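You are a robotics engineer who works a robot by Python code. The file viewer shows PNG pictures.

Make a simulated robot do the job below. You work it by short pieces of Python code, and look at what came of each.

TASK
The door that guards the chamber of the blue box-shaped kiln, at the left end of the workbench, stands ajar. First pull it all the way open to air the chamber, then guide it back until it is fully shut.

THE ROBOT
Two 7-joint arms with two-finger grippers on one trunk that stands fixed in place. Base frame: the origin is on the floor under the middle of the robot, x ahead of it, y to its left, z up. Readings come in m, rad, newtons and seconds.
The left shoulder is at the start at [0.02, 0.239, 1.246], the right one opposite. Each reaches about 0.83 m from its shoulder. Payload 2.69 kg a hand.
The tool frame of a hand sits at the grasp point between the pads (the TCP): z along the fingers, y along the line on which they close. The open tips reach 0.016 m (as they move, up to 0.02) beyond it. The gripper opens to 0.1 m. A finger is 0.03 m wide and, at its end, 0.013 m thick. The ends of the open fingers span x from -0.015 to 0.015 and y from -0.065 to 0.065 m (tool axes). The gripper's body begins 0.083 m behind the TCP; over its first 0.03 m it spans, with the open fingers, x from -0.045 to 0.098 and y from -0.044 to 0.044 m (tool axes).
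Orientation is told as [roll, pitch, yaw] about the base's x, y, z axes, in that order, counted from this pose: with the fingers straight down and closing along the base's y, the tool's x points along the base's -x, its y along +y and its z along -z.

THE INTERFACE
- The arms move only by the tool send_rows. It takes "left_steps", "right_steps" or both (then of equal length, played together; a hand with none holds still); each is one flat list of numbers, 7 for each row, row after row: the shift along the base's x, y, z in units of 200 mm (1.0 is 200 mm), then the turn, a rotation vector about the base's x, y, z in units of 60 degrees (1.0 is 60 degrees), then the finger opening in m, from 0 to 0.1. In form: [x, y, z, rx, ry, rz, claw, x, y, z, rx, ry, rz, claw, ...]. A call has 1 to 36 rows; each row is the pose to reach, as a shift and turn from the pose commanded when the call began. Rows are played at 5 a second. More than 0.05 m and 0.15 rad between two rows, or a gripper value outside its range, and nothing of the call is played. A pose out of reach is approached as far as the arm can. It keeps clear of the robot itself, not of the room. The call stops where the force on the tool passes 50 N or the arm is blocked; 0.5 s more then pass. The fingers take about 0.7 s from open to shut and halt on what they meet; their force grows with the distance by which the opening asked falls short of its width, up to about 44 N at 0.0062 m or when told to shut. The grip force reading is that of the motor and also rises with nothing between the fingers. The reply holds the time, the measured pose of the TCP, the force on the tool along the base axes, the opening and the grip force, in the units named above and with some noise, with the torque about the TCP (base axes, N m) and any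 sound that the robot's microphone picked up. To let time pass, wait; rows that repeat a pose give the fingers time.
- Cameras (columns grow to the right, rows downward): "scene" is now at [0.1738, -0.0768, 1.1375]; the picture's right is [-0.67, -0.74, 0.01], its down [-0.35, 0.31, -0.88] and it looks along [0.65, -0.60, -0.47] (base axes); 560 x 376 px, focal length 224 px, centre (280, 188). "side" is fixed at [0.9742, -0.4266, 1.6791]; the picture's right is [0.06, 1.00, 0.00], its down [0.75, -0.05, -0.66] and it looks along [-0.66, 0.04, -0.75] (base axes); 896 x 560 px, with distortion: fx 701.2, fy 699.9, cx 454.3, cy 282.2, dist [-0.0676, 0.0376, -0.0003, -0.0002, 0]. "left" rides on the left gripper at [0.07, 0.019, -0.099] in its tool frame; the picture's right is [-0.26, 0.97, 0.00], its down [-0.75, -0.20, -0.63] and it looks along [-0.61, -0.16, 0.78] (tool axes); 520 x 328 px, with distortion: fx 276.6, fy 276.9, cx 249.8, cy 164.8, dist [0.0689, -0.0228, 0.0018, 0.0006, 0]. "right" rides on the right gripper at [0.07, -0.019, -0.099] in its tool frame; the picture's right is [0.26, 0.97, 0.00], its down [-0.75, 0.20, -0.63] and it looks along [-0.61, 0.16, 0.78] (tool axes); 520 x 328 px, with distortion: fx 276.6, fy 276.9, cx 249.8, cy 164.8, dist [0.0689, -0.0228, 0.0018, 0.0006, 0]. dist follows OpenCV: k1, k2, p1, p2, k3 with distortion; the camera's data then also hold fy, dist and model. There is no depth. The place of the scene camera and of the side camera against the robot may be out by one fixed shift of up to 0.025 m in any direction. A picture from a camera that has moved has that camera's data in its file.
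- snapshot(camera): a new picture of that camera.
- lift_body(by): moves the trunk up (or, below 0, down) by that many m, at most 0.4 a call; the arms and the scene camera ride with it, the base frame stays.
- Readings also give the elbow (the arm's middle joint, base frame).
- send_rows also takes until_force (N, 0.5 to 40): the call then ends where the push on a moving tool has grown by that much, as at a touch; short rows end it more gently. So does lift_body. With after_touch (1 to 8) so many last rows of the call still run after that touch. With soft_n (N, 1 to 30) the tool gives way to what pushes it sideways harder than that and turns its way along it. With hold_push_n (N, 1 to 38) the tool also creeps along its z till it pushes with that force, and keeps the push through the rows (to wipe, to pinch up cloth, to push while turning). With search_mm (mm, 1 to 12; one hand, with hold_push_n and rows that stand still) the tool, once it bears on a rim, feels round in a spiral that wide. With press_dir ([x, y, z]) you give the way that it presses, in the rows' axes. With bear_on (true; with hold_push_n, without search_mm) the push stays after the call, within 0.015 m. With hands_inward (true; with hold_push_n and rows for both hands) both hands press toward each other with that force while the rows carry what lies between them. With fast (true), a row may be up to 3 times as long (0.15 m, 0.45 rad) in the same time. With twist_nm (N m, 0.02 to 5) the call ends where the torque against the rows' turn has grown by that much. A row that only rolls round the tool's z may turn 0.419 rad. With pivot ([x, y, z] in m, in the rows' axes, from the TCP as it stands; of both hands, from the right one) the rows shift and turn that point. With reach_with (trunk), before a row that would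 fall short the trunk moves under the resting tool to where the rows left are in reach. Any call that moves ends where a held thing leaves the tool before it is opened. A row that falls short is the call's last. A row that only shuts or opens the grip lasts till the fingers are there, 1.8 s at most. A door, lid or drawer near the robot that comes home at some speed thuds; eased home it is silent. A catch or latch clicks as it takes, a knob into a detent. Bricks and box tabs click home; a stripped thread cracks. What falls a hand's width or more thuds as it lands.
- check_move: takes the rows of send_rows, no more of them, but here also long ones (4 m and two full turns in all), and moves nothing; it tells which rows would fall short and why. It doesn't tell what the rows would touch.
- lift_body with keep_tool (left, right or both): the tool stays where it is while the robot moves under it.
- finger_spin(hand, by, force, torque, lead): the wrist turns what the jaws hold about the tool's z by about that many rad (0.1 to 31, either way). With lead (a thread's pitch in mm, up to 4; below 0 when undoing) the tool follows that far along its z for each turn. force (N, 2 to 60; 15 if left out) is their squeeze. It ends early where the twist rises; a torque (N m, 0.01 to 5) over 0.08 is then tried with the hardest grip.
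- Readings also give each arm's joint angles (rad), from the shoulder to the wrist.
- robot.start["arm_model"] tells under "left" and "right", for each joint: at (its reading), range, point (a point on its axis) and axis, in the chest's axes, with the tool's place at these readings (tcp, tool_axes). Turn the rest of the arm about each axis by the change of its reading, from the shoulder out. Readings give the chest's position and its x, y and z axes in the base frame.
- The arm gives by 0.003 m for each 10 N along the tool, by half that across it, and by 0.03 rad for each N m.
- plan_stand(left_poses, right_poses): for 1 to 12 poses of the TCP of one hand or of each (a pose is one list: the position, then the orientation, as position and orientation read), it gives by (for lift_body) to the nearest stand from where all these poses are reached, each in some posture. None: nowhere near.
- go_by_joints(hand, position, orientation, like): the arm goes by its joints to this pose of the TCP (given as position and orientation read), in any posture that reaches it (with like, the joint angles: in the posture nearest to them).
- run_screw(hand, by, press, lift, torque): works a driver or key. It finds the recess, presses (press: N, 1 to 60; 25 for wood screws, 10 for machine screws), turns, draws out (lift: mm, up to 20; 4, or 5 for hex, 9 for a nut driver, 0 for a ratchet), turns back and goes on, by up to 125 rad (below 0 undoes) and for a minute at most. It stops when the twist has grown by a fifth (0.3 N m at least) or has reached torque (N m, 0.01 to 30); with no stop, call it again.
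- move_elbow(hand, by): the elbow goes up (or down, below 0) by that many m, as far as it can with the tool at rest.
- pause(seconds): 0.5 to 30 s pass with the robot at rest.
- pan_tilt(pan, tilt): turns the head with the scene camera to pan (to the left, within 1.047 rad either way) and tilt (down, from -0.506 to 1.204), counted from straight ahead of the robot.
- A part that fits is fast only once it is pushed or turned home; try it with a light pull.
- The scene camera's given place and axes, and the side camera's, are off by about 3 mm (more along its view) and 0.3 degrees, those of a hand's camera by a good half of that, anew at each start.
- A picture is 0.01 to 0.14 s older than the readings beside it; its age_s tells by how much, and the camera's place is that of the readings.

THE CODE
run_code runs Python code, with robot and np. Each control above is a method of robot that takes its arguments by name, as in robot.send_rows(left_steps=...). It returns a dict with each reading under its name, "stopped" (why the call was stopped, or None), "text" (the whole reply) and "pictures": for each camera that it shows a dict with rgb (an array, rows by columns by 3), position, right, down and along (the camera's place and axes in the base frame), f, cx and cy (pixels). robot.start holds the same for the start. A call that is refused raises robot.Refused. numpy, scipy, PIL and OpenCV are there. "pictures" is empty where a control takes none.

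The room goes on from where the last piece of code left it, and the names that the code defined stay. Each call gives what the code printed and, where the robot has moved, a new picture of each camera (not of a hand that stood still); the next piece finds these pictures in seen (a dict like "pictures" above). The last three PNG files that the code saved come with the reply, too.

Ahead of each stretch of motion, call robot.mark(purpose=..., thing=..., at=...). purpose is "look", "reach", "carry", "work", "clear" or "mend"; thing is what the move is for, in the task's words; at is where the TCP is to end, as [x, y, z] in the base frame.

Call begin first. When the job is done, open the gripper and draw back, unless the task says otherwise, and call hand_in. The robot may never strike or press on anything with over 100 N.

Request:
begin()

```text
The code runs in /workdir/runs/start0.
time: 0.0
left_position: [0.4238, -0.0798, 1.1984]
left_orientation: [0.002, 0.0, 0.002]
left_force: [0.4, -0.3, 0.0]
left_moment: [0.03, 0.01, -0.01]
left_grip_width: 0.1002
left_gripper_force: 0.0
left_joint angles: [2.419, -0.152, 0.976, 1.34, -0.545, -1.276, 1.054]
left_elbow: [0.2397, 0.1678, 1.4703]
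right_position: [0.2893, -0.402, 1.1974]
right_orientation: [0.004, 0.018, 0.001]
right_force: [0.1, -0.1, -0.5]
right_moment: [-0.03, -0.03, 0.0]
right_grip_width: 0.0999
right_gripper_force: 0.0
right_joint angles: [3.0, -0.117, -0.695, 2.185, 0.229, -0.937, -0.82]
right_elbow: [0.0884, -0.2209, 1.5634]
trunk travel left (down, up): [-0.473, 0.217]
chest position: [0.0205, -0.0006, 1.245]
chest axes: [[0.9999, 0.0002, -0.0172], [-0.0002, 1.0, 0.0], [0.0172, 0.0, 0.9999]]
head pan, tilt: [-0.74, 0.475]
at 0 s; pictures: scene, right, left, side
```

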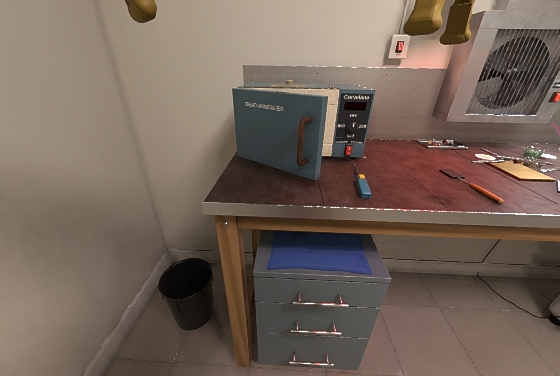

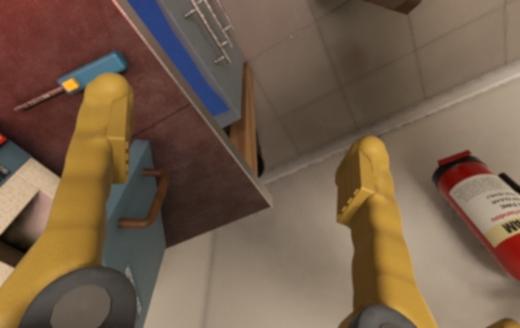

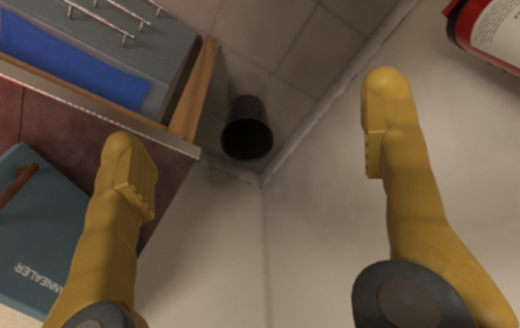

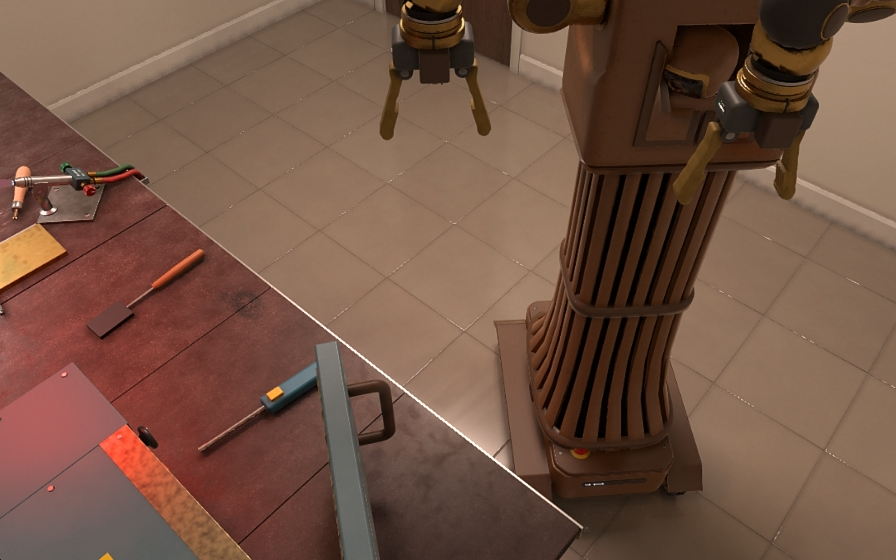

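```python
import cv2, json
from PIL import Image
S=robot.start
print(S.keys())
for k,p in S['pictures'].items():
    print(k,{a:(b if a!='rgb' else b.shape) for a,b in p.items()})
print(S['arm_model'])
def crop(p,x0,y0,x1,y1,s,name,grid=True):
    im=Image.fromarray(p['rgb'][y0:y1,x0:x1]).resize(((x1-x0)*s,(y1-y0)*s),Image.BICUBIC)
    a=np.array(im).copy()
    if grid:
        st=10 if s>=5 else 20
        for x in range((x0//st+1)*st,x1,st):
            X=int((x-x0+0.5)*s); cv2.line(a,(X,0),(X,8),(255,255,0),1); cv2.putText(a,str(x),(X-12,20),0,0.35,(255,255,0),1)
        for y in range((y0//st+1)*st,y1,st):
            Y=int((y-y0+0.5)*s); cv2.line(a,(0,Y),(8,Y),(255,255,0),1); cv2.putText(a,str(y),(10,Y+4),0,0.35,(255,255,0),1)
    Image.fromarray(a).save(name)
P0=S['pictures']
crop(P0['scene'],220,65,390,215,7,'a.png')
crop(P0['side'],180,320,440,560,4,'b.png')
crop(P0['right'],0,100,290,328,4,'c.png')
```

```text
dict_keys(['stopped', 'text', 'time', 'left_position', 'left_orientation', 'left_force', 'left_moment', 'left_grip_width', 'left_gripper_force', 'left_joint angles', 'left_elbow', 'right_position', 'right_orientation', 'right_force', 'right_moment', 'right_grip_width', 'right_gripper_force', 'right_joint angles', 'right_elbow', 'trunk travel left (down, up)', 'chest position', 'chest axes', 'head pan, tilt', 'pictures', 'arm_model'])
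scene {'position': array([ 0.1738, -0.0768,  1.1375]), 'right': array([-0.6736, -0.739 ,  0.0116]), 'down': array([-0.3527,  0.3077, -0.8837]), 'along': array([ 0.6495, -0.5994, -0.4679]), 'f': 223.8, 'cx': 280.0, 'cy': 188.0, 'age_s': 0.082, 'rgb': (376, 560, 3)}
right {'position': array([ 0.2207, -0.4206,  1.298 ]), 'right': array([-0.2567,  0.9665,  0.0089]), 'down': array([0.7612, 0.1966, 0.6181]), 'along': array([ 0.5955,  0.1654, -0.7861]), 'f': 276.6, 'cx': 249.8, 'cy': 164.8, 'fy': 276.9, 'dist': array([ 0.0689, -0.0228,  0.0018,  0.0006,  0.    ]), 'model': 'radial', 'age_s': 0.099, 'rgb': (328, 520, 3)}
left {'position': array([ 0.3539, -0.0612,  1.2972]), 'right': array([0.2557, 0.9667, 0.0011]), 'down': array([ 0.7514, -0.1995,  0.629 ]), 'along': array([ 0.6083, -0.16  , -0.7775]), 'f': 276.6, 'cx': 249.8, 'cy': 164.8, 'fy': 276.9, 'dist': array([ 0.0689, -0.0228,  0.0018,  0.0006,  0.    ]), 'model': 'radial', 'age_s': 0.077, 'rgb': (328, 520, 3)}
side {'position': array([ 0.9742, -0.4266,  1.6791]), 'right': array([0.062 , 0.9981, 0.    ]), 'down': array([ 0.7481, -0.0465, -0.662 ]), 'along': array([-0.6607,  0.0411, -0.7495]), 'f': 701.2, 'cx': 454.3, 'cy': 282.2, 'fy': 699.9, 'dist': array([-0.0676,  0.0376, -0.0003, -0.0002,  0.    ]), 'model': 'radial', 'age_s': 0.084, 'rgb': (560, 896, 3)}
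{'left': {'at': [2.41938, -0.15167, 0.97512, 1.34041, -0.54472, -1.27671, 1.0547], 'range': [[-1.15192, 2.96706], [-0.40143, 2.56563], [-2.56563, 2.56563], [0.03491, 2.51327], [-2.86234, 2.86234], [-2.00713, 2.00713], [-3.00197, 3.00197]], 'point': [[-0.0015, 0.1699, 0.0004], [-0.0015, 0.2389, 0.0004], [0.0605, 0.2243, 0.0732], [0.2153, 0.1659, 0.2296], [0.2774, 0.088, 0.2282], [0.3752, -0.0802, 0.1726], [0.3771, -0.0802, 0.1176]], 'axis': [[0.0, -1.0, 0.0], [-0.7616, 0.0, 0.648], [-0.6406, 0.1511, -0.7529], [0.6854, 0.5546, -0.4718], [-0.4833, 0.8312, 0.2749], [-0.8684, -0.4949, -0.0305], [-0.0342, -0.0016, 0.9994]], 'slides': [False, False, False, False, False, False, False], 'tcp': [0.3823, -0.0799, -0.0323], 'tool_axes': [[-0.9994, -0.0016, -0.0342], [-0.0016, 1.0, 0.0015], [0.0342, 0.0016, -0.9994]]}, 'right': {'at': [3.00057, -0.11694, -0.69482, 2.1848, 0.22794, -0.93707, -0.82013], 'range': [[-1.15192, 2.96706], [-0.40143, 2.56563], [-2.56563, 2.56563], [0.03491, 2.51327], [-2.86234, 2.86234], [-2.00713, 2.00713], [-3.00197, 3.00197]], 'point': [[-0.0015, -0.1697, 0.0004], [-0.0015, -0.2387, 0.0004], [0.0104, -0.2275, 0.0958], [0.0609, -0.2199, 0.3176], [0.1304, -0.2838, 0.2853], [0.2436, -0.4026, 0.167], [0.2446, -0.4024, 0.112]], 'axis': [[0.0, -1.0, 0.0], [0.9923, 0.0, -0.1236], [0.1227, 0.1168, 0.9855], [0.6243, 0.7629, -0.1681], [0.5598, -0.587, -0.5848], [-0.7313, -0.6819, -0.0156], [0.0176, 0.004, -0.9998]], 'slides': [False, False, False, False, False, False, False], 'tcp': [0.2472, -0.4018, -0.038], 'tool_axes': [[-0.9998, 0.0003, -0.0176], [0.0002, 1.0, 0.004], [0.0176, 0.004, -0.9998]]}}
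at 0 s; pictures: a.png, b.png, c.png
```

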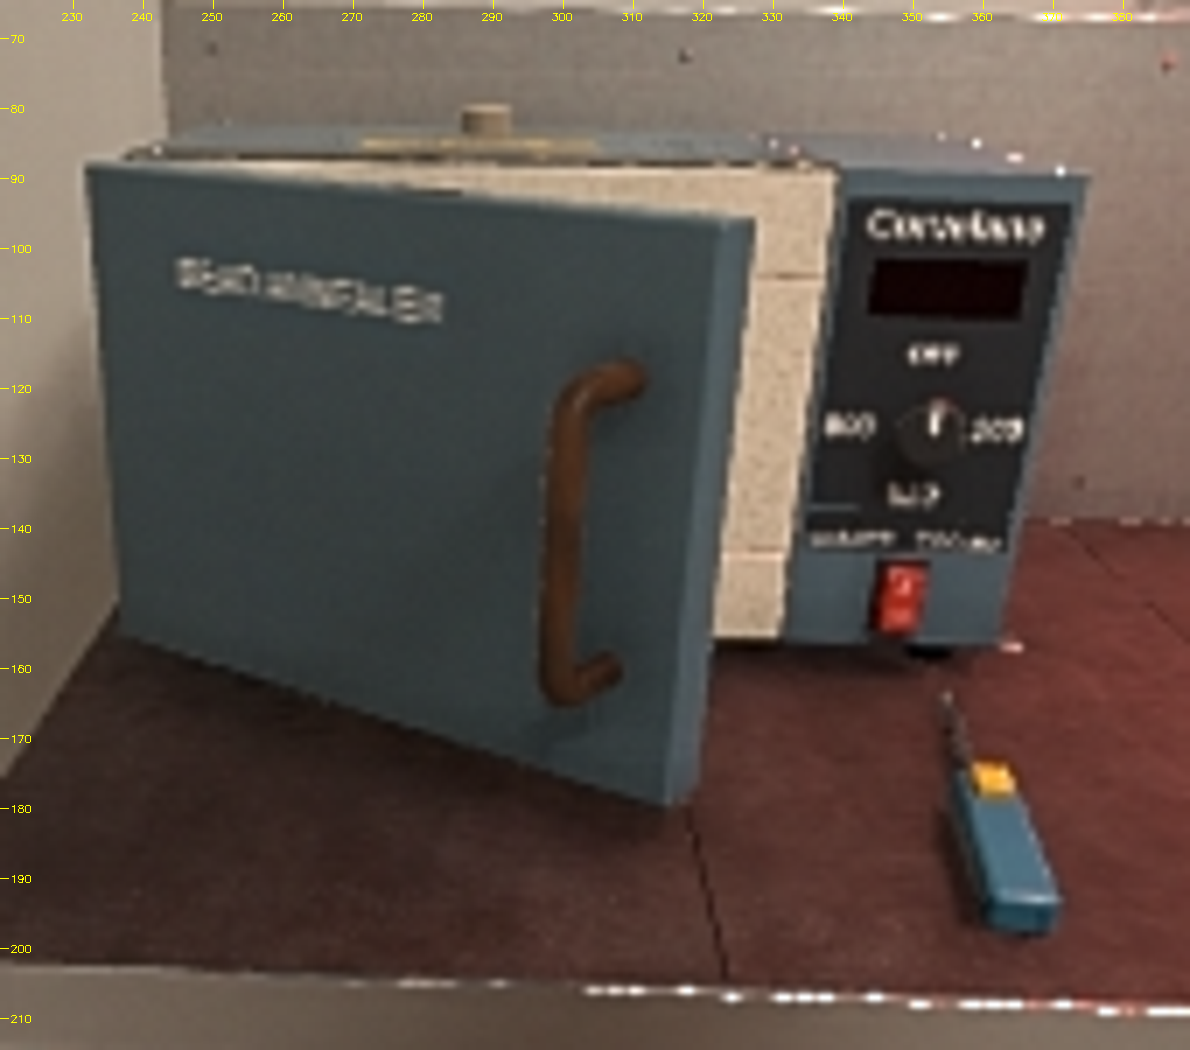

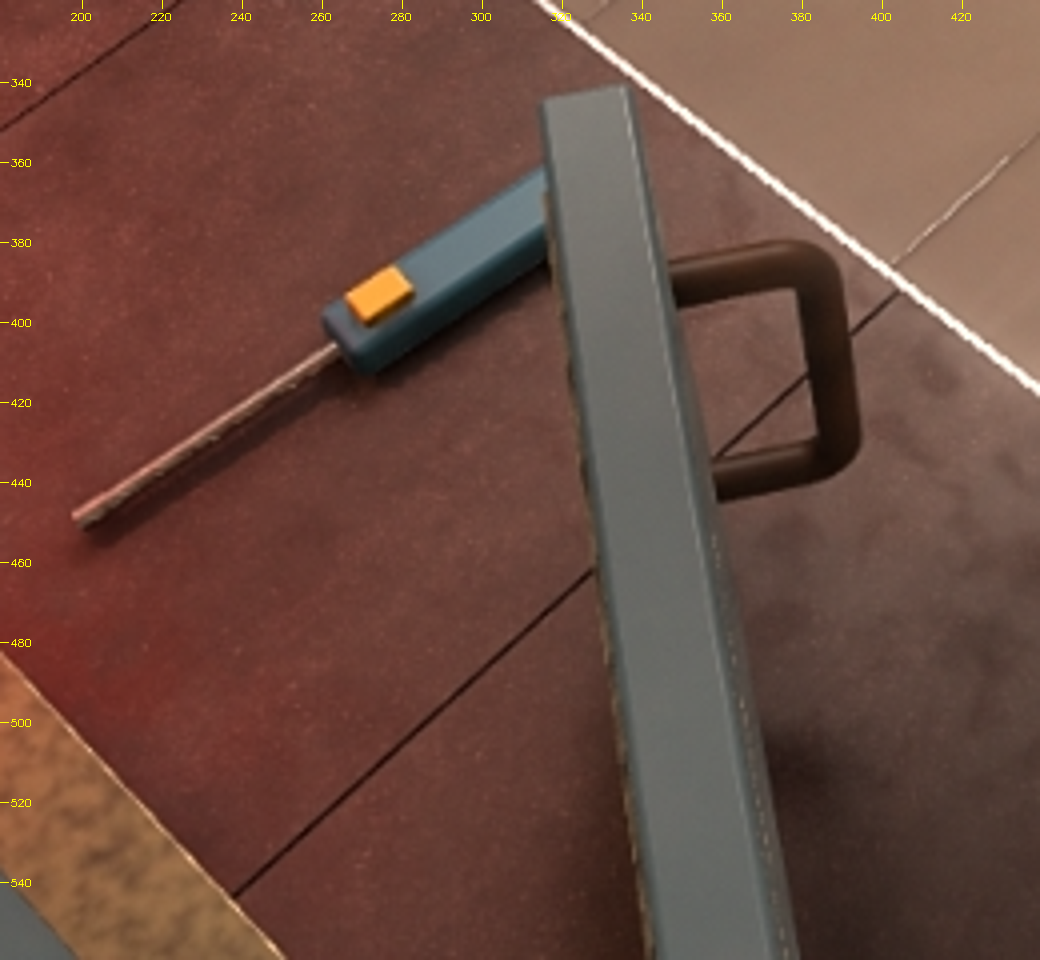

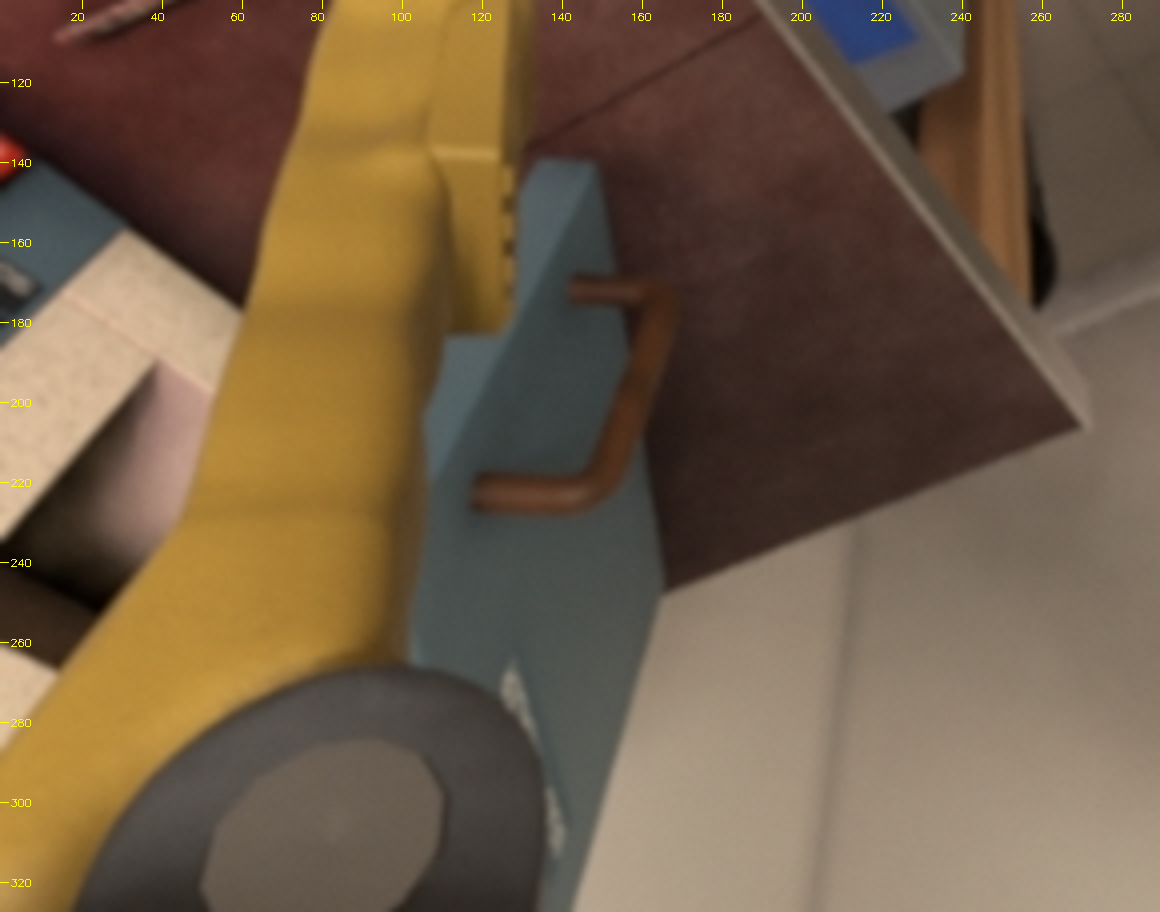

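```python
def ray(p,u,v):
    K=np.array([[p['f'],0,p['cx']],[0,p.get('fy',p['f']),p['cy']],[0,0,1.]])
    d=np.array(p.get('dist',np.zeros(5)),float)
    x,y=cv2.undistortPoints(np.array([[[u,v]]],float),K,d)[0,0]
    r=x*np.array(p['right'])+y*np.array(p['down'])+np.array(p['along'])
    return np.array(p['position'],float),r/np.linalg.norm(r)
def proj(p,X):
    X=np.atleast_2d(X)-p['position']
    c=np.stack([X@p['right'],X@p['down'],X@p['along']],1)
    K=np.array([[p['f'],0,p['cx']],[0,p.get('fy',p['f']),p['cy']],[0,0,1.]])
    d=np.array(p.get('dist',np.zeros(5)),float)
    return cv2.projectPoints(c,np.zeros(3),np.zeros(3),K,d)[0][:,0]
def tri(obs):
    A=np.zeros((3,3));b=np.zeros(3)
    for p,u,v in obs:
        o,r=ray(p,u,v);M=np.eye(3)-np.outer(r,r);A+=M;b+=M@o
    X=np.linalg.solve(A,b)
    return X,[np.round(proj(p,X)[0]-[u,v],1) for p,u,v in obs]
def onz(p,u,v,z):
    o,r=ray(p,u,v);return o+r*(z-o[2])/r[2]
np.set_printoptions(precision=4,suppress=True)
sc,sd,rt,lf=[P0[k] for k in('scene','side','right','left')]
pts={'top outer':[(sc,322.5,95.8),(sd,336.5,341)],
'top inner':[(sc,327.3,95.7),(sd,314.5,344.5)],
'bot outer':[(sc,315,180),(rt,148.5,139.5),(lf,22,141)],
'bot outer hands':[(rt,148.5,139.5),(lf,22,141)],
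'h up base':[(sc,310,118.5),(rt,118.5,223)],
'h lo base':[(sc,306.5,160),(rt,142,171.5)],
'h top':[(sc,301,120),(rt,148,222),(sd,383,386)],
'h bot':[(sc,299.5,163),(rt,165,173),(sd,389,433)],
'h top fix':[(sc,301,120),(sd,383,386)],
'h bot fix':[(sc,299.5,163),(sd,389,433)],
'table':[(sc,203,202),(rt,270,206),(sd,582,529),(lf,199,158)],
'table hands':[(rt,270,206),(lf,199,158)],
'table fix':[(sc,203,202),(sd,582,529)],
'btn':[(sc,361.5,175.5),(rt,70,85),(sd,274.5,392.5)],
'tip':[(sc,354.5,163.5),(rt,14,109),(sd,198.5,449.5)],
}
for k,o in pts.items(): print(k,*tri(o))
crop(lf,0,100,260,328,4,'a.png')
crop(sc,180,50,400,240,5,'b.png')
crop(sd,0,320,300,560,4,'c.png')
```

```text
top outer [ 0.5215 -0.5251  1.0833] [array([-1. ,  0.6]), array([-1.4, -2. ])]
top inner [ 0.5244 -0.548   1.0822] [array([-0.8,  0.5]), array([-1.1, -1.6])]
bot outer [ 0.5261 -0.5257  0.872 ] [array([-2.1, -2. ]), array([-1.3, -3.4]), array([ 0.5, -1.4])]
bot outer hands [ 0.5261 -0.5209  0.8798] [array([ 0.2, -0.5]), array([0. , 0.5])]
h up base [ 0.5535 -0.5186  1.0356] [array([-2.2, -2.5]), array([-0.8, -6. ])]
h lo base [ 0.5564 -0.5202  0.923 ] [array([-1.9, -1.8]), array([-0.7, -4.2])]
h top [ 0.5489 -0.4799  1.034 ] [array([-2.5, -1.1]), array([-0.6, -3.7]), array([-1.8, -1.8])]
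h bot [ 0.5474 -0.4809  0.9263] [array([-2.4, -1.7]), array([-0.1, -4. ]), array([-1.5, -0.8])]
h top fix [ 0.5456 -0.4808  1.0302] [array([-1.4,  0.7]), array([-2.2, -2.3])]
h bot fix [ 0.5433 -0.4818  0.9215] [array([-1.1,  0.4]), array([-1.9, -1.7])]
table [ 0.6554 -0.2522  0.8515] [array([-3.3, -2.3]), array([ 0.3, -2.9]), array([0. , 2.1]), array([-2.6, -1. ])]
table hands [ 0.6624 -0.2496  0.8506] [array([ 0.5, -0.9]), array([-0.1,  1.1])]
table fix [ 0.6496 -0.2538  0.8465] [array([-1.4,  0.2]), array([-2.6, -0.8])]
btn [ 0.4497 -0.6382  0.8769] [array([-2.2, -1.5]), array([ 0.3, -4.8]), array([-1.1, -0.3])]
tip [ 0.5243 -0.732   0.8663] [array([-1.2, -1.1]), array([ 2. , -3.2]), array([-2.1, -0.4])]
at 0 s; pictures: a.png, b.png, c.png
```

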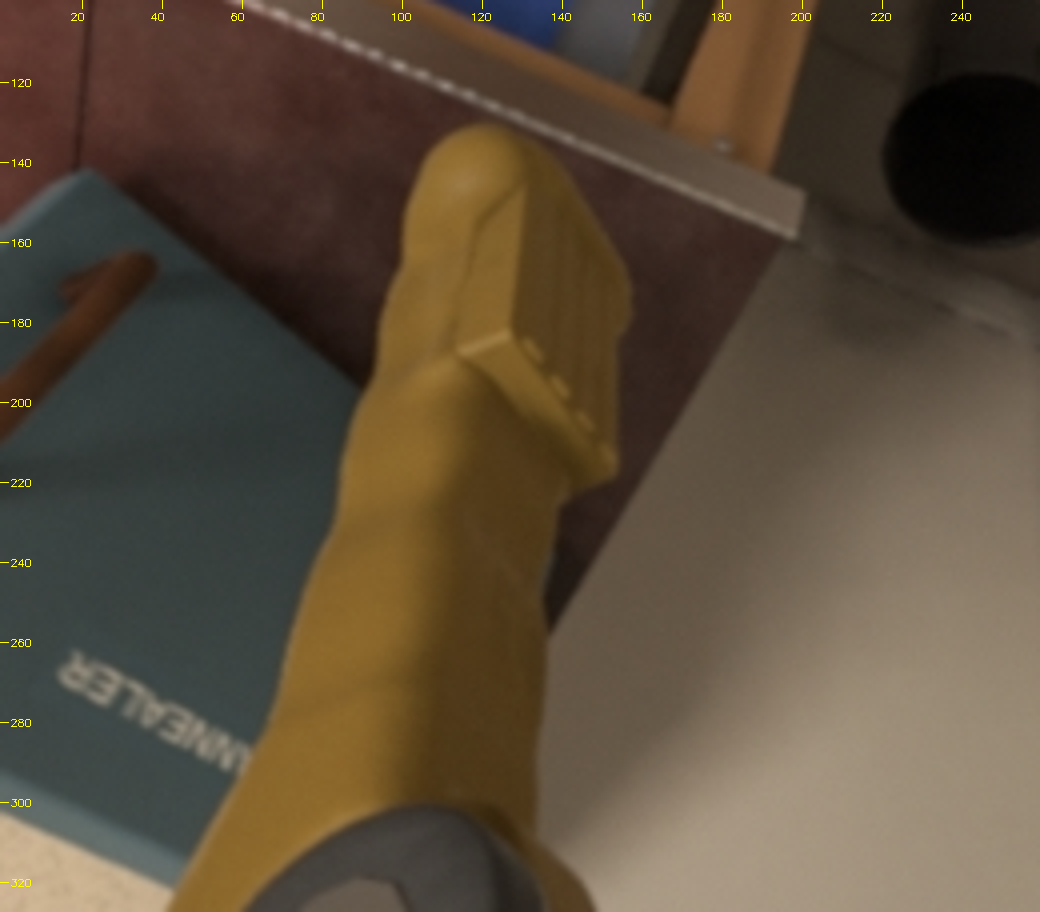

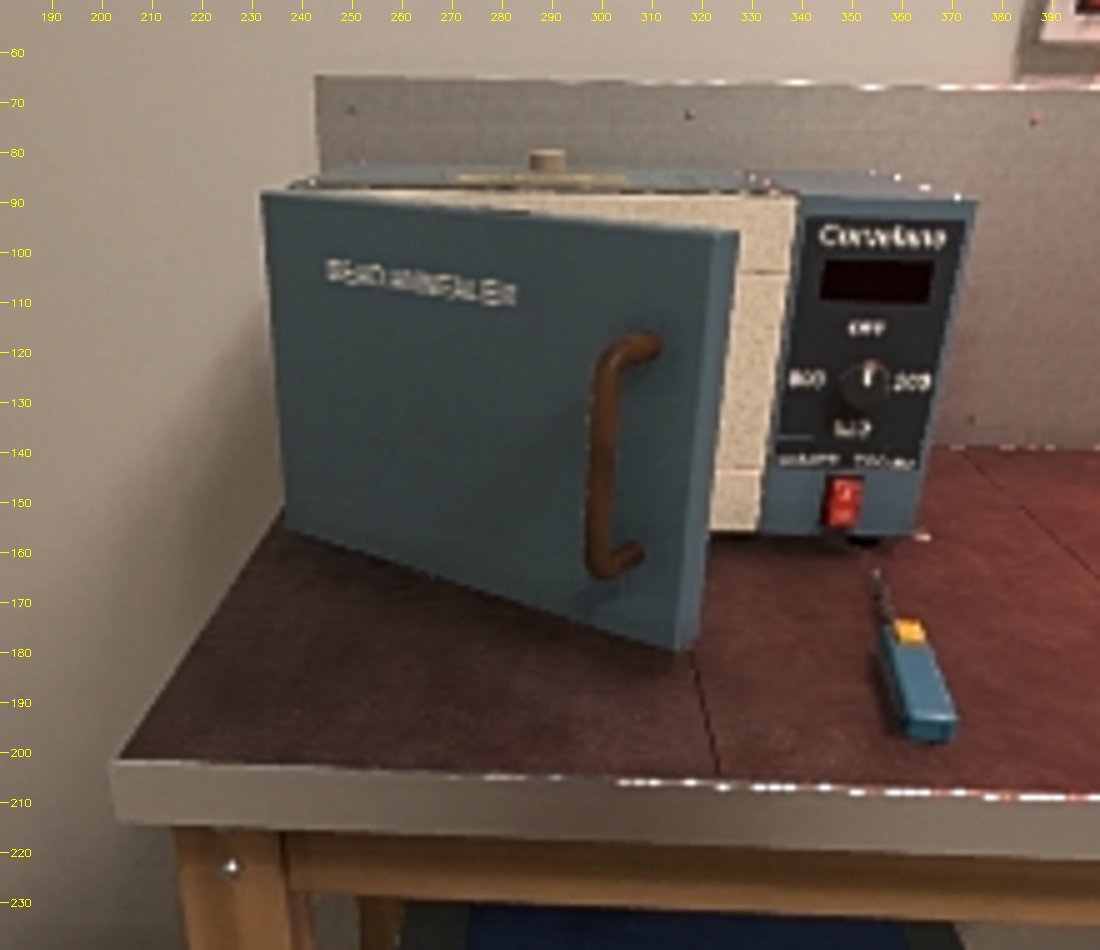

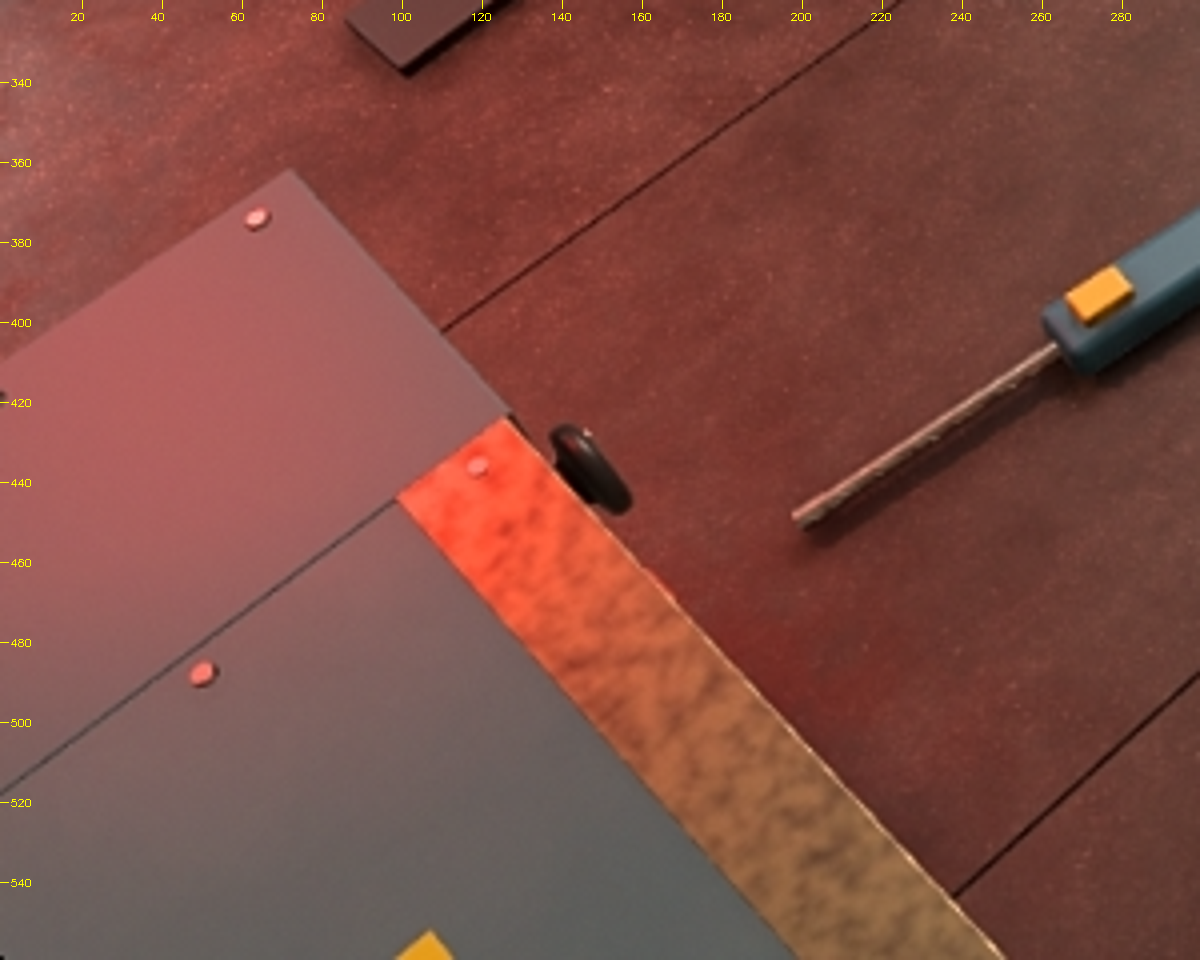

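```python
from scipy.optimize import least_squares
from scipy.spatial.transform import Rotation as Rot
cams={'sc':sc,'sd':sd,'rt':rt,'lf':lf}
obs={'top outer':[('sc',322.5,95.8),('sd',336.5,341)],
'top inner':[('sc',327.3,95.7),('sd',314.5,344.5)],
'bot outer':[('sc',315,180),('rt',148.5,139.5),('lf',22,141.5)],
'h up base':[('sc',310,118.5),('rt',118.5,223)],
'h lo base':[('sc',306.5,160),('rt',142,171.5),('lf',17.5,172)],
'h top':[('sc',301.5,120.5),('rt',148,222),('sd',383,386)],
'h bot':[('sc',299.5,162.5),('rt',165,173),('sd',388,433),('lf',34,166.5)],
'table':[('sc',202,201.5),('rt',271,206.5),('sd',582,529),('lf',199,159)],
'btn':[('sc',361.5,175.5),('rt',70,85),('sd',274.5,392.5)],
'tip':[('sc',354.5,163.5),('rt',14,109),('sd',198.5,449.5)],
'hinge bot':[('sc',236.5,155),('rt',165.5,248)],
'kiln tr':[('sc',375,89.3),('sd',72,361.5)],
'brick tr':[('sc',339,88.8),('sd',126,423.5)],
'brick br':[('sc',331.3,155.7),('rt',30.5,156.5)],
}
names=list(obs)
def adj(p,dx,dr):
    q=dict(p);R=Rot.from_rotvec(dr).as_matrix()
    q['position']=p['position']+dx
    for k in('right','down','along'): q[k]=R@p[k]
    return q
def mk(x):
    sh=x[:3];C={}
    for i,k in enumerate(cams):
        C[k]=adj(cams[k],x[3+6*i:6+6*i]+(sh if k in('sc','sd') else 0),x[6+6*i:9+6*i])
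    return C
def res(x):
    C=mk(x);r=list(x[:3]/0.015)
    for i,k in enumerate(cams):
        s=1 if k in('sc','sd') else 0.6
        r+=list(x[3+6*i:6+6*i]/(0.003*s))+list(x[6+6*i:9+6*i]/(0.005*s))
    X=dict(zip(names,x[27:].reshape(-1,3)))
    for n in names:
        for c,u,v in obs[n]: r+=list((proj(C[c],X[n])[0]-[u,v])/0.7)
    for a,b in(('top outer','bot outer'),('h top','h bot'),('h up base','h lo base'),('brick tr','brick br')):
        r+=list((X[a]-X[b])[:2]/0.001)
    return np.array(r)
x0=np.r_[np.zeros(27),np.concatenate([tri([(cams[c],u,v) for c,u,v in obs[n]])[0] for n in names])]
sol=least_squares(res,x0);x=sol.x;print(sol.cost,x[:3],x[3:27].reshape(4,6))
C=mk(x);X=dict(zip(names,x[27:].reshape(-1,3)));xcal=x.copy()
for n in names: print(n,X[n])
zt=X['top outer'][2]
for u,v in[(336.5,341),(372,559),(314.5,344.5),(343,559),(72,361.5),(126,423.5),(250.5,559)]: print(u,v,onz(C['sd'],u,v,zt))
print(onz(C['sc'],236.5,155,X['bot outer'][2]),onz(C['rt'],165.5,248,X['bot outer'][2]))
zb=X['table'][2]
print('table',onz(C['sd'],0,73,zb),onz(C['sd'],582,529,zb),onz(C['sc'],236,151,zb))
print('walls',onz(C['lf'],262,187,0),onz(C['lf'],410,0,0),onz(C['sc'],170,262,0),onz(C['sc'],92,375,0),onz(C['rt'],500,70,0))
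```

```text
10.845252916191203 [0.0049 0.0053 0.0127] [[ 0.0011  0.0018 -0.0008 -0.0003 -0.0008  0.0007]
 [-0.0009 -0.0016  0.0013 -0.      0.0007 -0.0002]
 [-0.0008  0.0008  0.0007  0.0013  0.0005  0.0021]
 [ 0.0007 -0.0008 -0.0009  0.0001 -0.0003  0.0004]]
top outer [ 0.5267 -0.5198  1.0966]
top inner [ 0.5298 -0.5429  1.0959]
bot outer [ 0.5265 -0.5197  0.8804]
h up base [ 0.555  -0.5135  1.0434]
h lo base [ 0.5548 -0.5138  0.9334]
h top [ 0.5491 -0.4756  1.0405]
h bot [ 0.5489 -0.4766  0.9357]
table [ 0.6547 -0.2469  0.8612]
btn [ 0.4513 -0.6332  0.8872]
tip [ 0.5252 -0.7277  0.8751]
hinge bot [ 0.837  -0.4643  0.8823]
kiln tr [ 0.5397 -0.7955  1.0993]
brick tr [ 0.6178 -0.7197  1.0997]
brick br [ 0.6178 -0.7197  0.8794]
336.5 341 [ 0.527  -0.5198  1.0966]
372 559 [ 0.7607 -0.4792  1.0966]
314.5 344.5 [ 0.5302 -0.5428  1.0966]
343 559 [ 0.7593 -0.5038  1.0966]
72 361.5 [ 0.5377 -0.7972  1.0966]
126 423.5 [ 0.6158 -0.7214  1.0966]
250.5 559 [ 0.7551 -0.5826  1.0966]
[ 0.841  -0.467   0.8804] [ 0.8401 -0.4645  0.8804]
table [-0.4415 -1.3487  0.8612] [ 0.6544 -0.2469  0.8612] [ 0.9297 -0.5196  0.8612]
walls [ 1.5672 -0.2993  0.    ] [0.7164 0.5028 0.    ] [ 1.4789 -0.2711  0.    ] [1.0512 0.194  0.    ] [0.3778 0.825  0.    ]
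at 0 s; pictures: none, as the robot has not moved
```

```python
H=np.array([0.843,-0.489]);B0=np.array([0.549,-0.476]);TH0=35.
R0=np.diag([-1.,1,-1])
def Rtool(psi,pit,up=True):
    psi,pit=np.radians([psi,pit])
    z=np.array([np.cos(psi)*np.cos(pit),np.sin(psi)*np.cos(pit),-np.sin(pit)])
    y=np.array([-np.sin(psi),np.cos(psi),0])*(-1 if up else 1)
    return np.stack([np.cross(y,z),y,z],1)
def rpy(R): return Rot.from_matrix(R@R0.T).as_euler('xyz')
def Rof(o): return Rot.from_euler('xyz',o).as_matrix()@R0
def bar(th):
    a=-np.radians(th-TH0);c,s=np.cos(a),np.sin(a)
    return H+np.array([[c,-s],[s,c]])@(B0-H)
for h in('left','right'):
    p=np.array(S[h+'_position']);R=Rof(S[h+'_orientation'])
    T=[p+R@[0,s*0.057,0.016] for s in(-1,1)]
    print(h,proj(C['sd'],T),proj(C['sc'],T))
for up in(True,False):
  for th,psis in[(0,(-30,-10,10)),(35,(-45,-20,0)),(90,(-75,-65,-55,-45)),(100,(-65,-55,-45,-35)),(110,(-55,-45,-35,-25))]:
    for psi in psis:
        r=robot.plan_stand(right_poses=[list(bar(th))+[0.995]+list(rpy(Rtool(psi,8,up)))])
        print(up,th,psi,'alpha',psi+45+th,r['text'][:160].replace('\n',' '))
```

```text
left [[683.8488 200.7078]
 [783.6401 196.6268]] [[ 140.6468   22.6971]
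 [-105.9419   -7.8979]]
right [[388.485  137.0225]
 [483.2716 133.0247]] [[445.931   44.0951]
 [412.1146  34.5278]]
True 0 -30 alpha 15 by: -0.2
True 0 -10 alpha 35 by: -0.2
True 0 10 alpha 55 by: -0.2
True 35 -45 alpha 35 by: 0.0
True 35 -20 alpha 60 by: 0.0
True 35 0 alpha 80 by: 0.0
True 90 -75 alpha 60 by: None
True 90 -65 alpha 70 by: None
True 90 -55 alpha 80 by: None
True 90 -45 alpha 90 by: -0.4
True 100 -65 alpha 80 by: None
True 100 -55 alpha 90 by: None
True 100 -45 alpha 100 by: None
True 100 -35 alpha 110 by: -0.3
True 110 -55 alpha 100 by: None
True 110 -45 alpha 110 by: None
True 110 -35 alpha 120 by: None
True 110 -25 alpha 130 by: -0.2
False 0 -30 alpha 15 by: -0.2
False 0 -10 alpha 35 by: -0.2
False 0 10 alpha 55 by: -0.2
False 35 -45 alpha 35 by: 0.0
False 35 -20 alpha 60 by: 0.0
False 35 0 alpha 80 by: 0.0
False 90 -75 alpha 60 by: None
False 90 -65 alpha 70 by: None
False 90 -55 alpha 80 by: -0.1
False 90 -45 alpha 90 by: -0.2
False 100 -65 alpha 80 by: None
False 100 -55 alpha 90 by: None
False 100 -45 alpha 100 by: -0.2
False 100 -35 alpha 110 by: -0.1
False 110 -55 alpha 100 by: None
False 110 -45 alpha 110 by: None
False 110 -35 alpha 120 by: None
False 110 -25 alpha 130 by: -0.2
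at 0 s; pictures: scene, side
```

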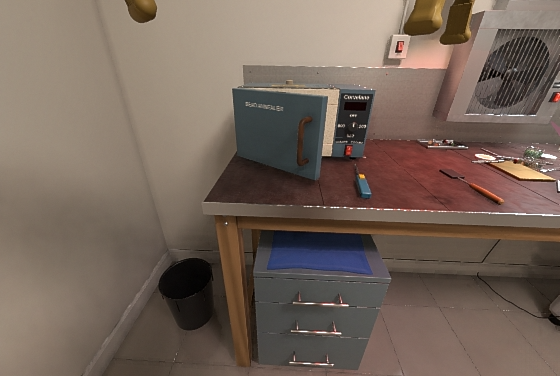

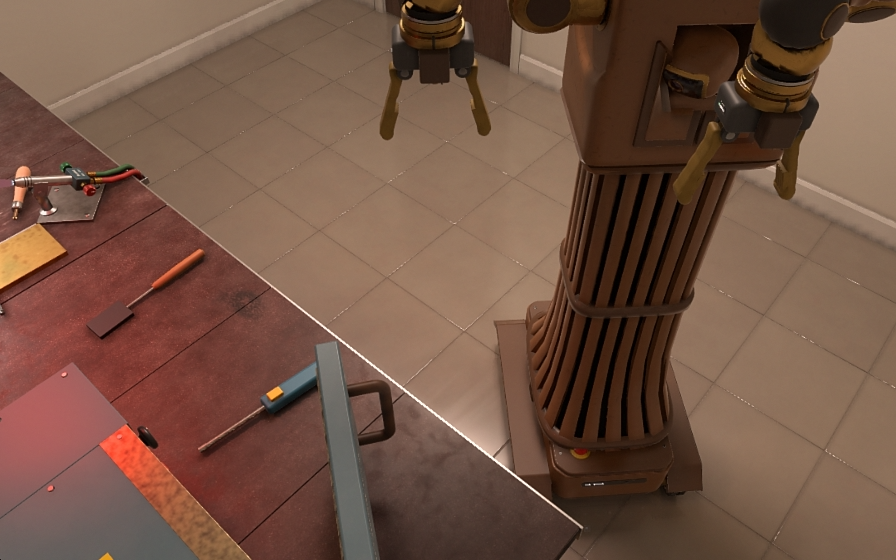

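```python
AM=S['arm_model']
def fk(h,q,full=False):
    m=AM[h];R=np.eye(3);t=np.zeros(3);pts=[];axs=[]
    for i in range(7):
        p=np.array(m['point'][i]);a=np.array(m['axis'][i]);a=a/np.linalg.norm(a)
        pts.append(R@p+t);axs.append(R@a)
        Ri=cv2.Rodrigues(a*(q[i]-m['at'][i]))[0]
        t=t+R@(p-Ri@p);R=R@Ri
    P=R@np.array(m['tcp'])+t;A=R@np.array(m['tool_axes']).T
    return (P,A,np.array(pts),np.array(axs)) if full else (P,A)
CA=np.array(S['chest axes']).T;CP=np.array(S['chest position'])
def fkb(h,q,dz=0):
    P,A,pts,ax=fk(h,q,True);c=CP+CA@[0,0,dz]
    return CA@P+c,CA@A,pts@CA.T+c
for h in('left','right'):
    P,A,pts=fkb(h,S[h+'_joint angles']);print(h,P,S[h+'_position'],pts[3],S[h+'_elbow'])
    q=list(S[h+'_joint angles'])
    for e in(0.035,0.1,0.2,0.3,0.5,0.8):
        q[3]=e;P,A,pts=fkb(h,q);print(' ',e,np.linalg.norm(pts[5]-pts[1]),np.linalg.norm(P-pts[5]))
def rows_to(cur_p,cur_R,poses,grip):
    out=[]
    for i,(p,R) in enumerate(poses):
        g=grip[i] if np.ndim(grip) else grip
        out+=list((np.array(p)-cur_p)/0.2)+list(Rot.from_matrix(R@cur_R.T).as_rotvec()/np.radians(60))+[g]
    return [float(v) for v in out]
pR=np.array(S['right_position']);RR=Rof(S['right_orientation'])
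for up in (True,False):
  for th,psi,pit in[(35,-30,10),(90,-45,15),(100,-35,15),(110,-25,15),(110,-10,15),(120,0,15)]:
    r=robot.check_move(right_steps=rows_to(pR,RR,[(list(bar(35))+[1.0],Rtool(-30,10,up)),(list(bar(th))+[1.0],Rtool(psi,pit,up))],0.04))
    print(up,th,psi,r['text'])
```

```text
left [ 0.4022 -0.0809  1.2061] [0.4238, -0.0798, 1.1984] [0.2397 0.1652 1.4708] [0.2397, 0.1678, 1.4703]
  0.035 0.6209430010553458 0.2050309670614111
  0.1 0.6221861722129686 0.20503091321187178
  0.2 0.6228173281965655 0.2050308846763984
  0.3 0.6218941607028173 0.2050309231311312
  0.5 0.6153980609399184 0.2050311886009156
  0.8 0.5941810155117168 0.2050319202626256
right [ 0.2671 -0.4022  1.2026] [0.2893, -0.402, 1.1974] [ 0.0871 -0.2205  1.5615] [0.0884, -0.2209, 1.5634]
  0.035 0.6210410581523382 0.2050421823516833
  0.1 0.6222828094904663 0.20504200043254445
  0.2 0.6229115970714293 0.20504171241469288
  0.3 0.62198583542102 0.20504142774750178
  0.5 0.6154838572538559 0.20504092505433782
  0.8 0.5942562251619881 0.2050405086007717
True 35 -30 right hand would fall short: row 1 (row 1: the arm would meet the robot's body; short by 0.216 m and 1.763 rad; another posture of the arm reaches the last pose; with reach_with the robot looks for a place from which the rows are in reach)
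True 90 -45 right hand would fall short: row 1, 2 (row 1: the arm would meet the robot's body; short by 0.216 m and 1.763 rad; another posture of the arm reaches the last pose; with reach_with the robot looks for a place from which the rows are in reach)
True 100 -35 right hand would fall short: row 1, 2 (row 1: the arm would meet the robot's body; short by 0.216 m and 1.763 rad; another posture of the arm reaches the last pose; with reach_with the robot looks for a place from which the rows are in reach)
True 110 -25 right hand would fall short: row 1, 2 (row 1: the arm would meet the robot's body; short by 0.216 m and 1.763 rad; another posture of the arm reaches the last pose; with reach_with the robot looks for a place from which the rows are in reach)
True 110 -10 right hand would fall short: row 1 (row 1: the arm would meet the robot's body; short by 0.216 m and 1.763 rad; another posture of the arm reaches the last pose; with reach_with the robot looks for a place from which the rows are in reach)
True 120 0 right hand would fall short: row 1, 2 (row 1: the arm would meet the robot's body; short by 0.216 m and 1.763 rad; the last pose is in reach with the trunk moved by -0.1 m; with reach_with the robot looks for a place from which the rows are in reach)
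False 35 -30 every row is in reach
False 90 -45 every row is in reach
False 100 -35 every row is in reach
False 110 -25 every row is in reach
False 110 -10 every row is in reach
False 120 0 right hand would fall short: row 2 (row 2: the arm is stretched; short by 0.026 m and 0.035 rad; the last pose is in reach with the trunk moved by -0.1 m; with reach_with the robot looks for a place from which the rows are in reach)
at 0 s; pictures: scene, side
```

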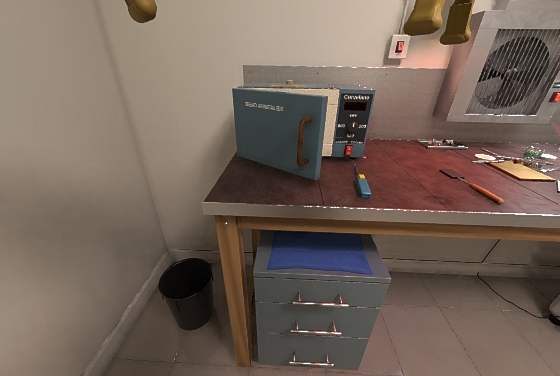

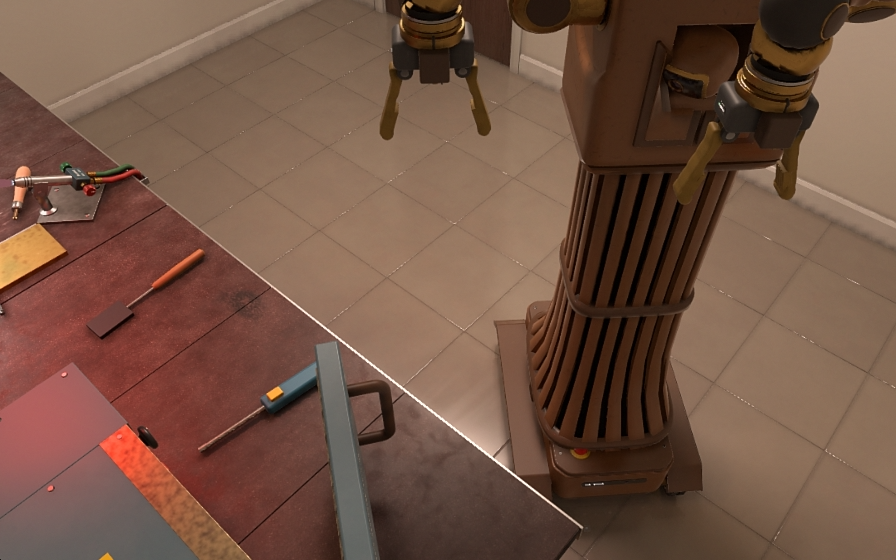

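```python
pL=np.array(S['left_position']);RL=Rof(S['left_orientation'])
def probe(d,th,psi,pit,left=True):
    z=0.995+d;off=np.array([0.0172*d,0])
    ps=[(list(bar(35)+off)+[z],Rtool(0,pit,False)),(list(bar(60)+off)+[z],Rtool(-25,pit,False)),(list(bar(80)+off)+[z],Rtool(-40,pit,False)),(list(bar(th)+off)+[z],Rtool(psi,pit,False))]
    if th<35: ps=[ps[0],ps[-1]]
    kw=dict(right_steps=rows_to(pR,RR,ps,0.02))
    if left: kw['left_steps']=rows_to(pL,RL,[([0.36,0.16,1.2],RL)]*len(ps),0.1)
    return robot.check_move(**kw)['text']
for d,pit in[(0,20),(0.1,12),(0.15,10),(0.2,8)]:
    out=[]
    for th in(90,100,105,110,120):
        best=None
        for psi in range(-65,5,5):
            t=probe(d,th,psi,pit)
            if t.startswith('every'): best=psi;break
        out.append((th,best))
    print(d,pit,out,[(psi,probe(d,0,psi,pit)[:5]) for psi in(-10,0,10)])
```

```text
0 20 [(90, -60), (100, -45), (105, -35), (110, -25), (120, None)] [(-10, 'every'), (0, 'every'), (10, 'every')]
0.1 12 [(90, None), (100, None), (105, None), (110, None), (120, None)] [(-10, 'every'), (0, 'every'), (10, 'every')]
0.15 10 [(90, None), (100, None), (105, None), (110, None), (120, None)] [(-10, 'every'), (0, 'every'), (10, 'every')]
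0.2 8 [(90, None), (100, None), (105, None), (110, None), (120, None)] [(-10, 'every'), (0, 'every'), (10, 'every')]
at 0 s; pictures: scene, side
```

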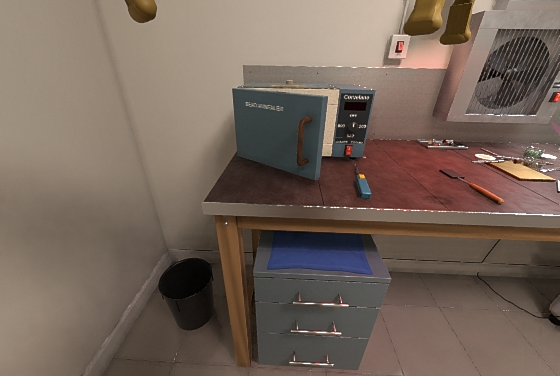

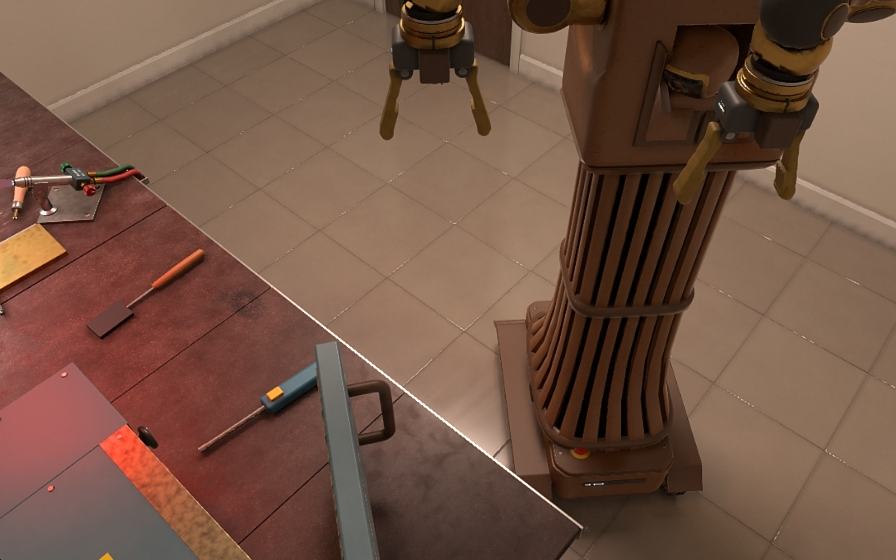

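```python
for d,pit in[(0.1,12),(0.2,8)]:
    for th,psi in[(90,-50),(100,-45),(110,-35),(110,-20)]:
        print(d,th,psi,probe(d,th,psi,pit))
print(probe(0,110,-40,20))
```

```text
0.1 90 -50 right hand would fall short: row 2, 3, 4 (row 2: joint 5, 7 at its end (1 is at the shoulder); short by 0.078 m and 0.297 rad; another posture of the arm reaches the last pose; with reach_with the robot looks for a place from which the rows are in reach)
0.1 100 -45 right hand would fall short: row 2, 3, 4 (row 2: joint 5, 7 at its end (1 is at the shoulder); short by 0.078 m and 0.297 rad; another posture of the arm reaches the last pose; with reach_with the robot looks for a place from which the rows are in reach)
0.1 110 -35 right hand would fall short: row 2, 3, 4 (row 2: joint 5, 7 at its end (1 is at the shoulder); short by 0.078 m and 0.297 rad; another posture of the arm reaches the last pose; with reach_with the robot looks for a place from which the rows are in reach)
0.1 110 -20 right hand would fall short: row 2, 3, 4 (row 2: joint 5, 7 at its end (1 is at the shoulder); short by 0.078 m and 0.297 rad; another posture of the arm reaches the last pose; with reach_with the robot looks for a place from which the rows are in reach)
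0.2 90 -50 right hand would fall short: row 2, 3, 4 (row 2: joint 5 at its end (1 is at the shoulder); short by 0.074 m and 0.279 rad; another posture of the arm reaches the last pose; with reach_with the robot looks for a place from which the rows are in reach)
0.2 100 -45 right hand would fall short: row 2, 3, 4 (row 2: joint 5 at its end (1 is at the shoulder); short by 0.074 m and 0.279 rad; another posture of the arm reaches the last pose; with reach_with the robot looks for a place from which the rows are in reach)
0.2 110 -35 right hand would fall short: row 2, 3, 4 (row 2: joint 5 at its end (1 is at the shoulder); short by 0.074 m and 0.279 rad; another posture of the arm reaches the last pose; with reach_with the robot looks for a place from which the rows are in reach)
0.2 110 -20 right hand would fall short: row 2, 3, 4 (row 2: joint 5 at its end (1 is at the shoulder); short by 0.074 m and 0.279 rad; another posture of the arm reaches the last pose; with reach_with the robot looks for a place from which the rows are in reach)
right hand would fall short: row 4 (row 4: the arm is stretched; short by 0.035 m and 0.0 rad; no clear posture reaches the last pose from here; with reach_with the robot looks for a place from which the rows are in reach)
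at 0 s; pictures: scene, side
```

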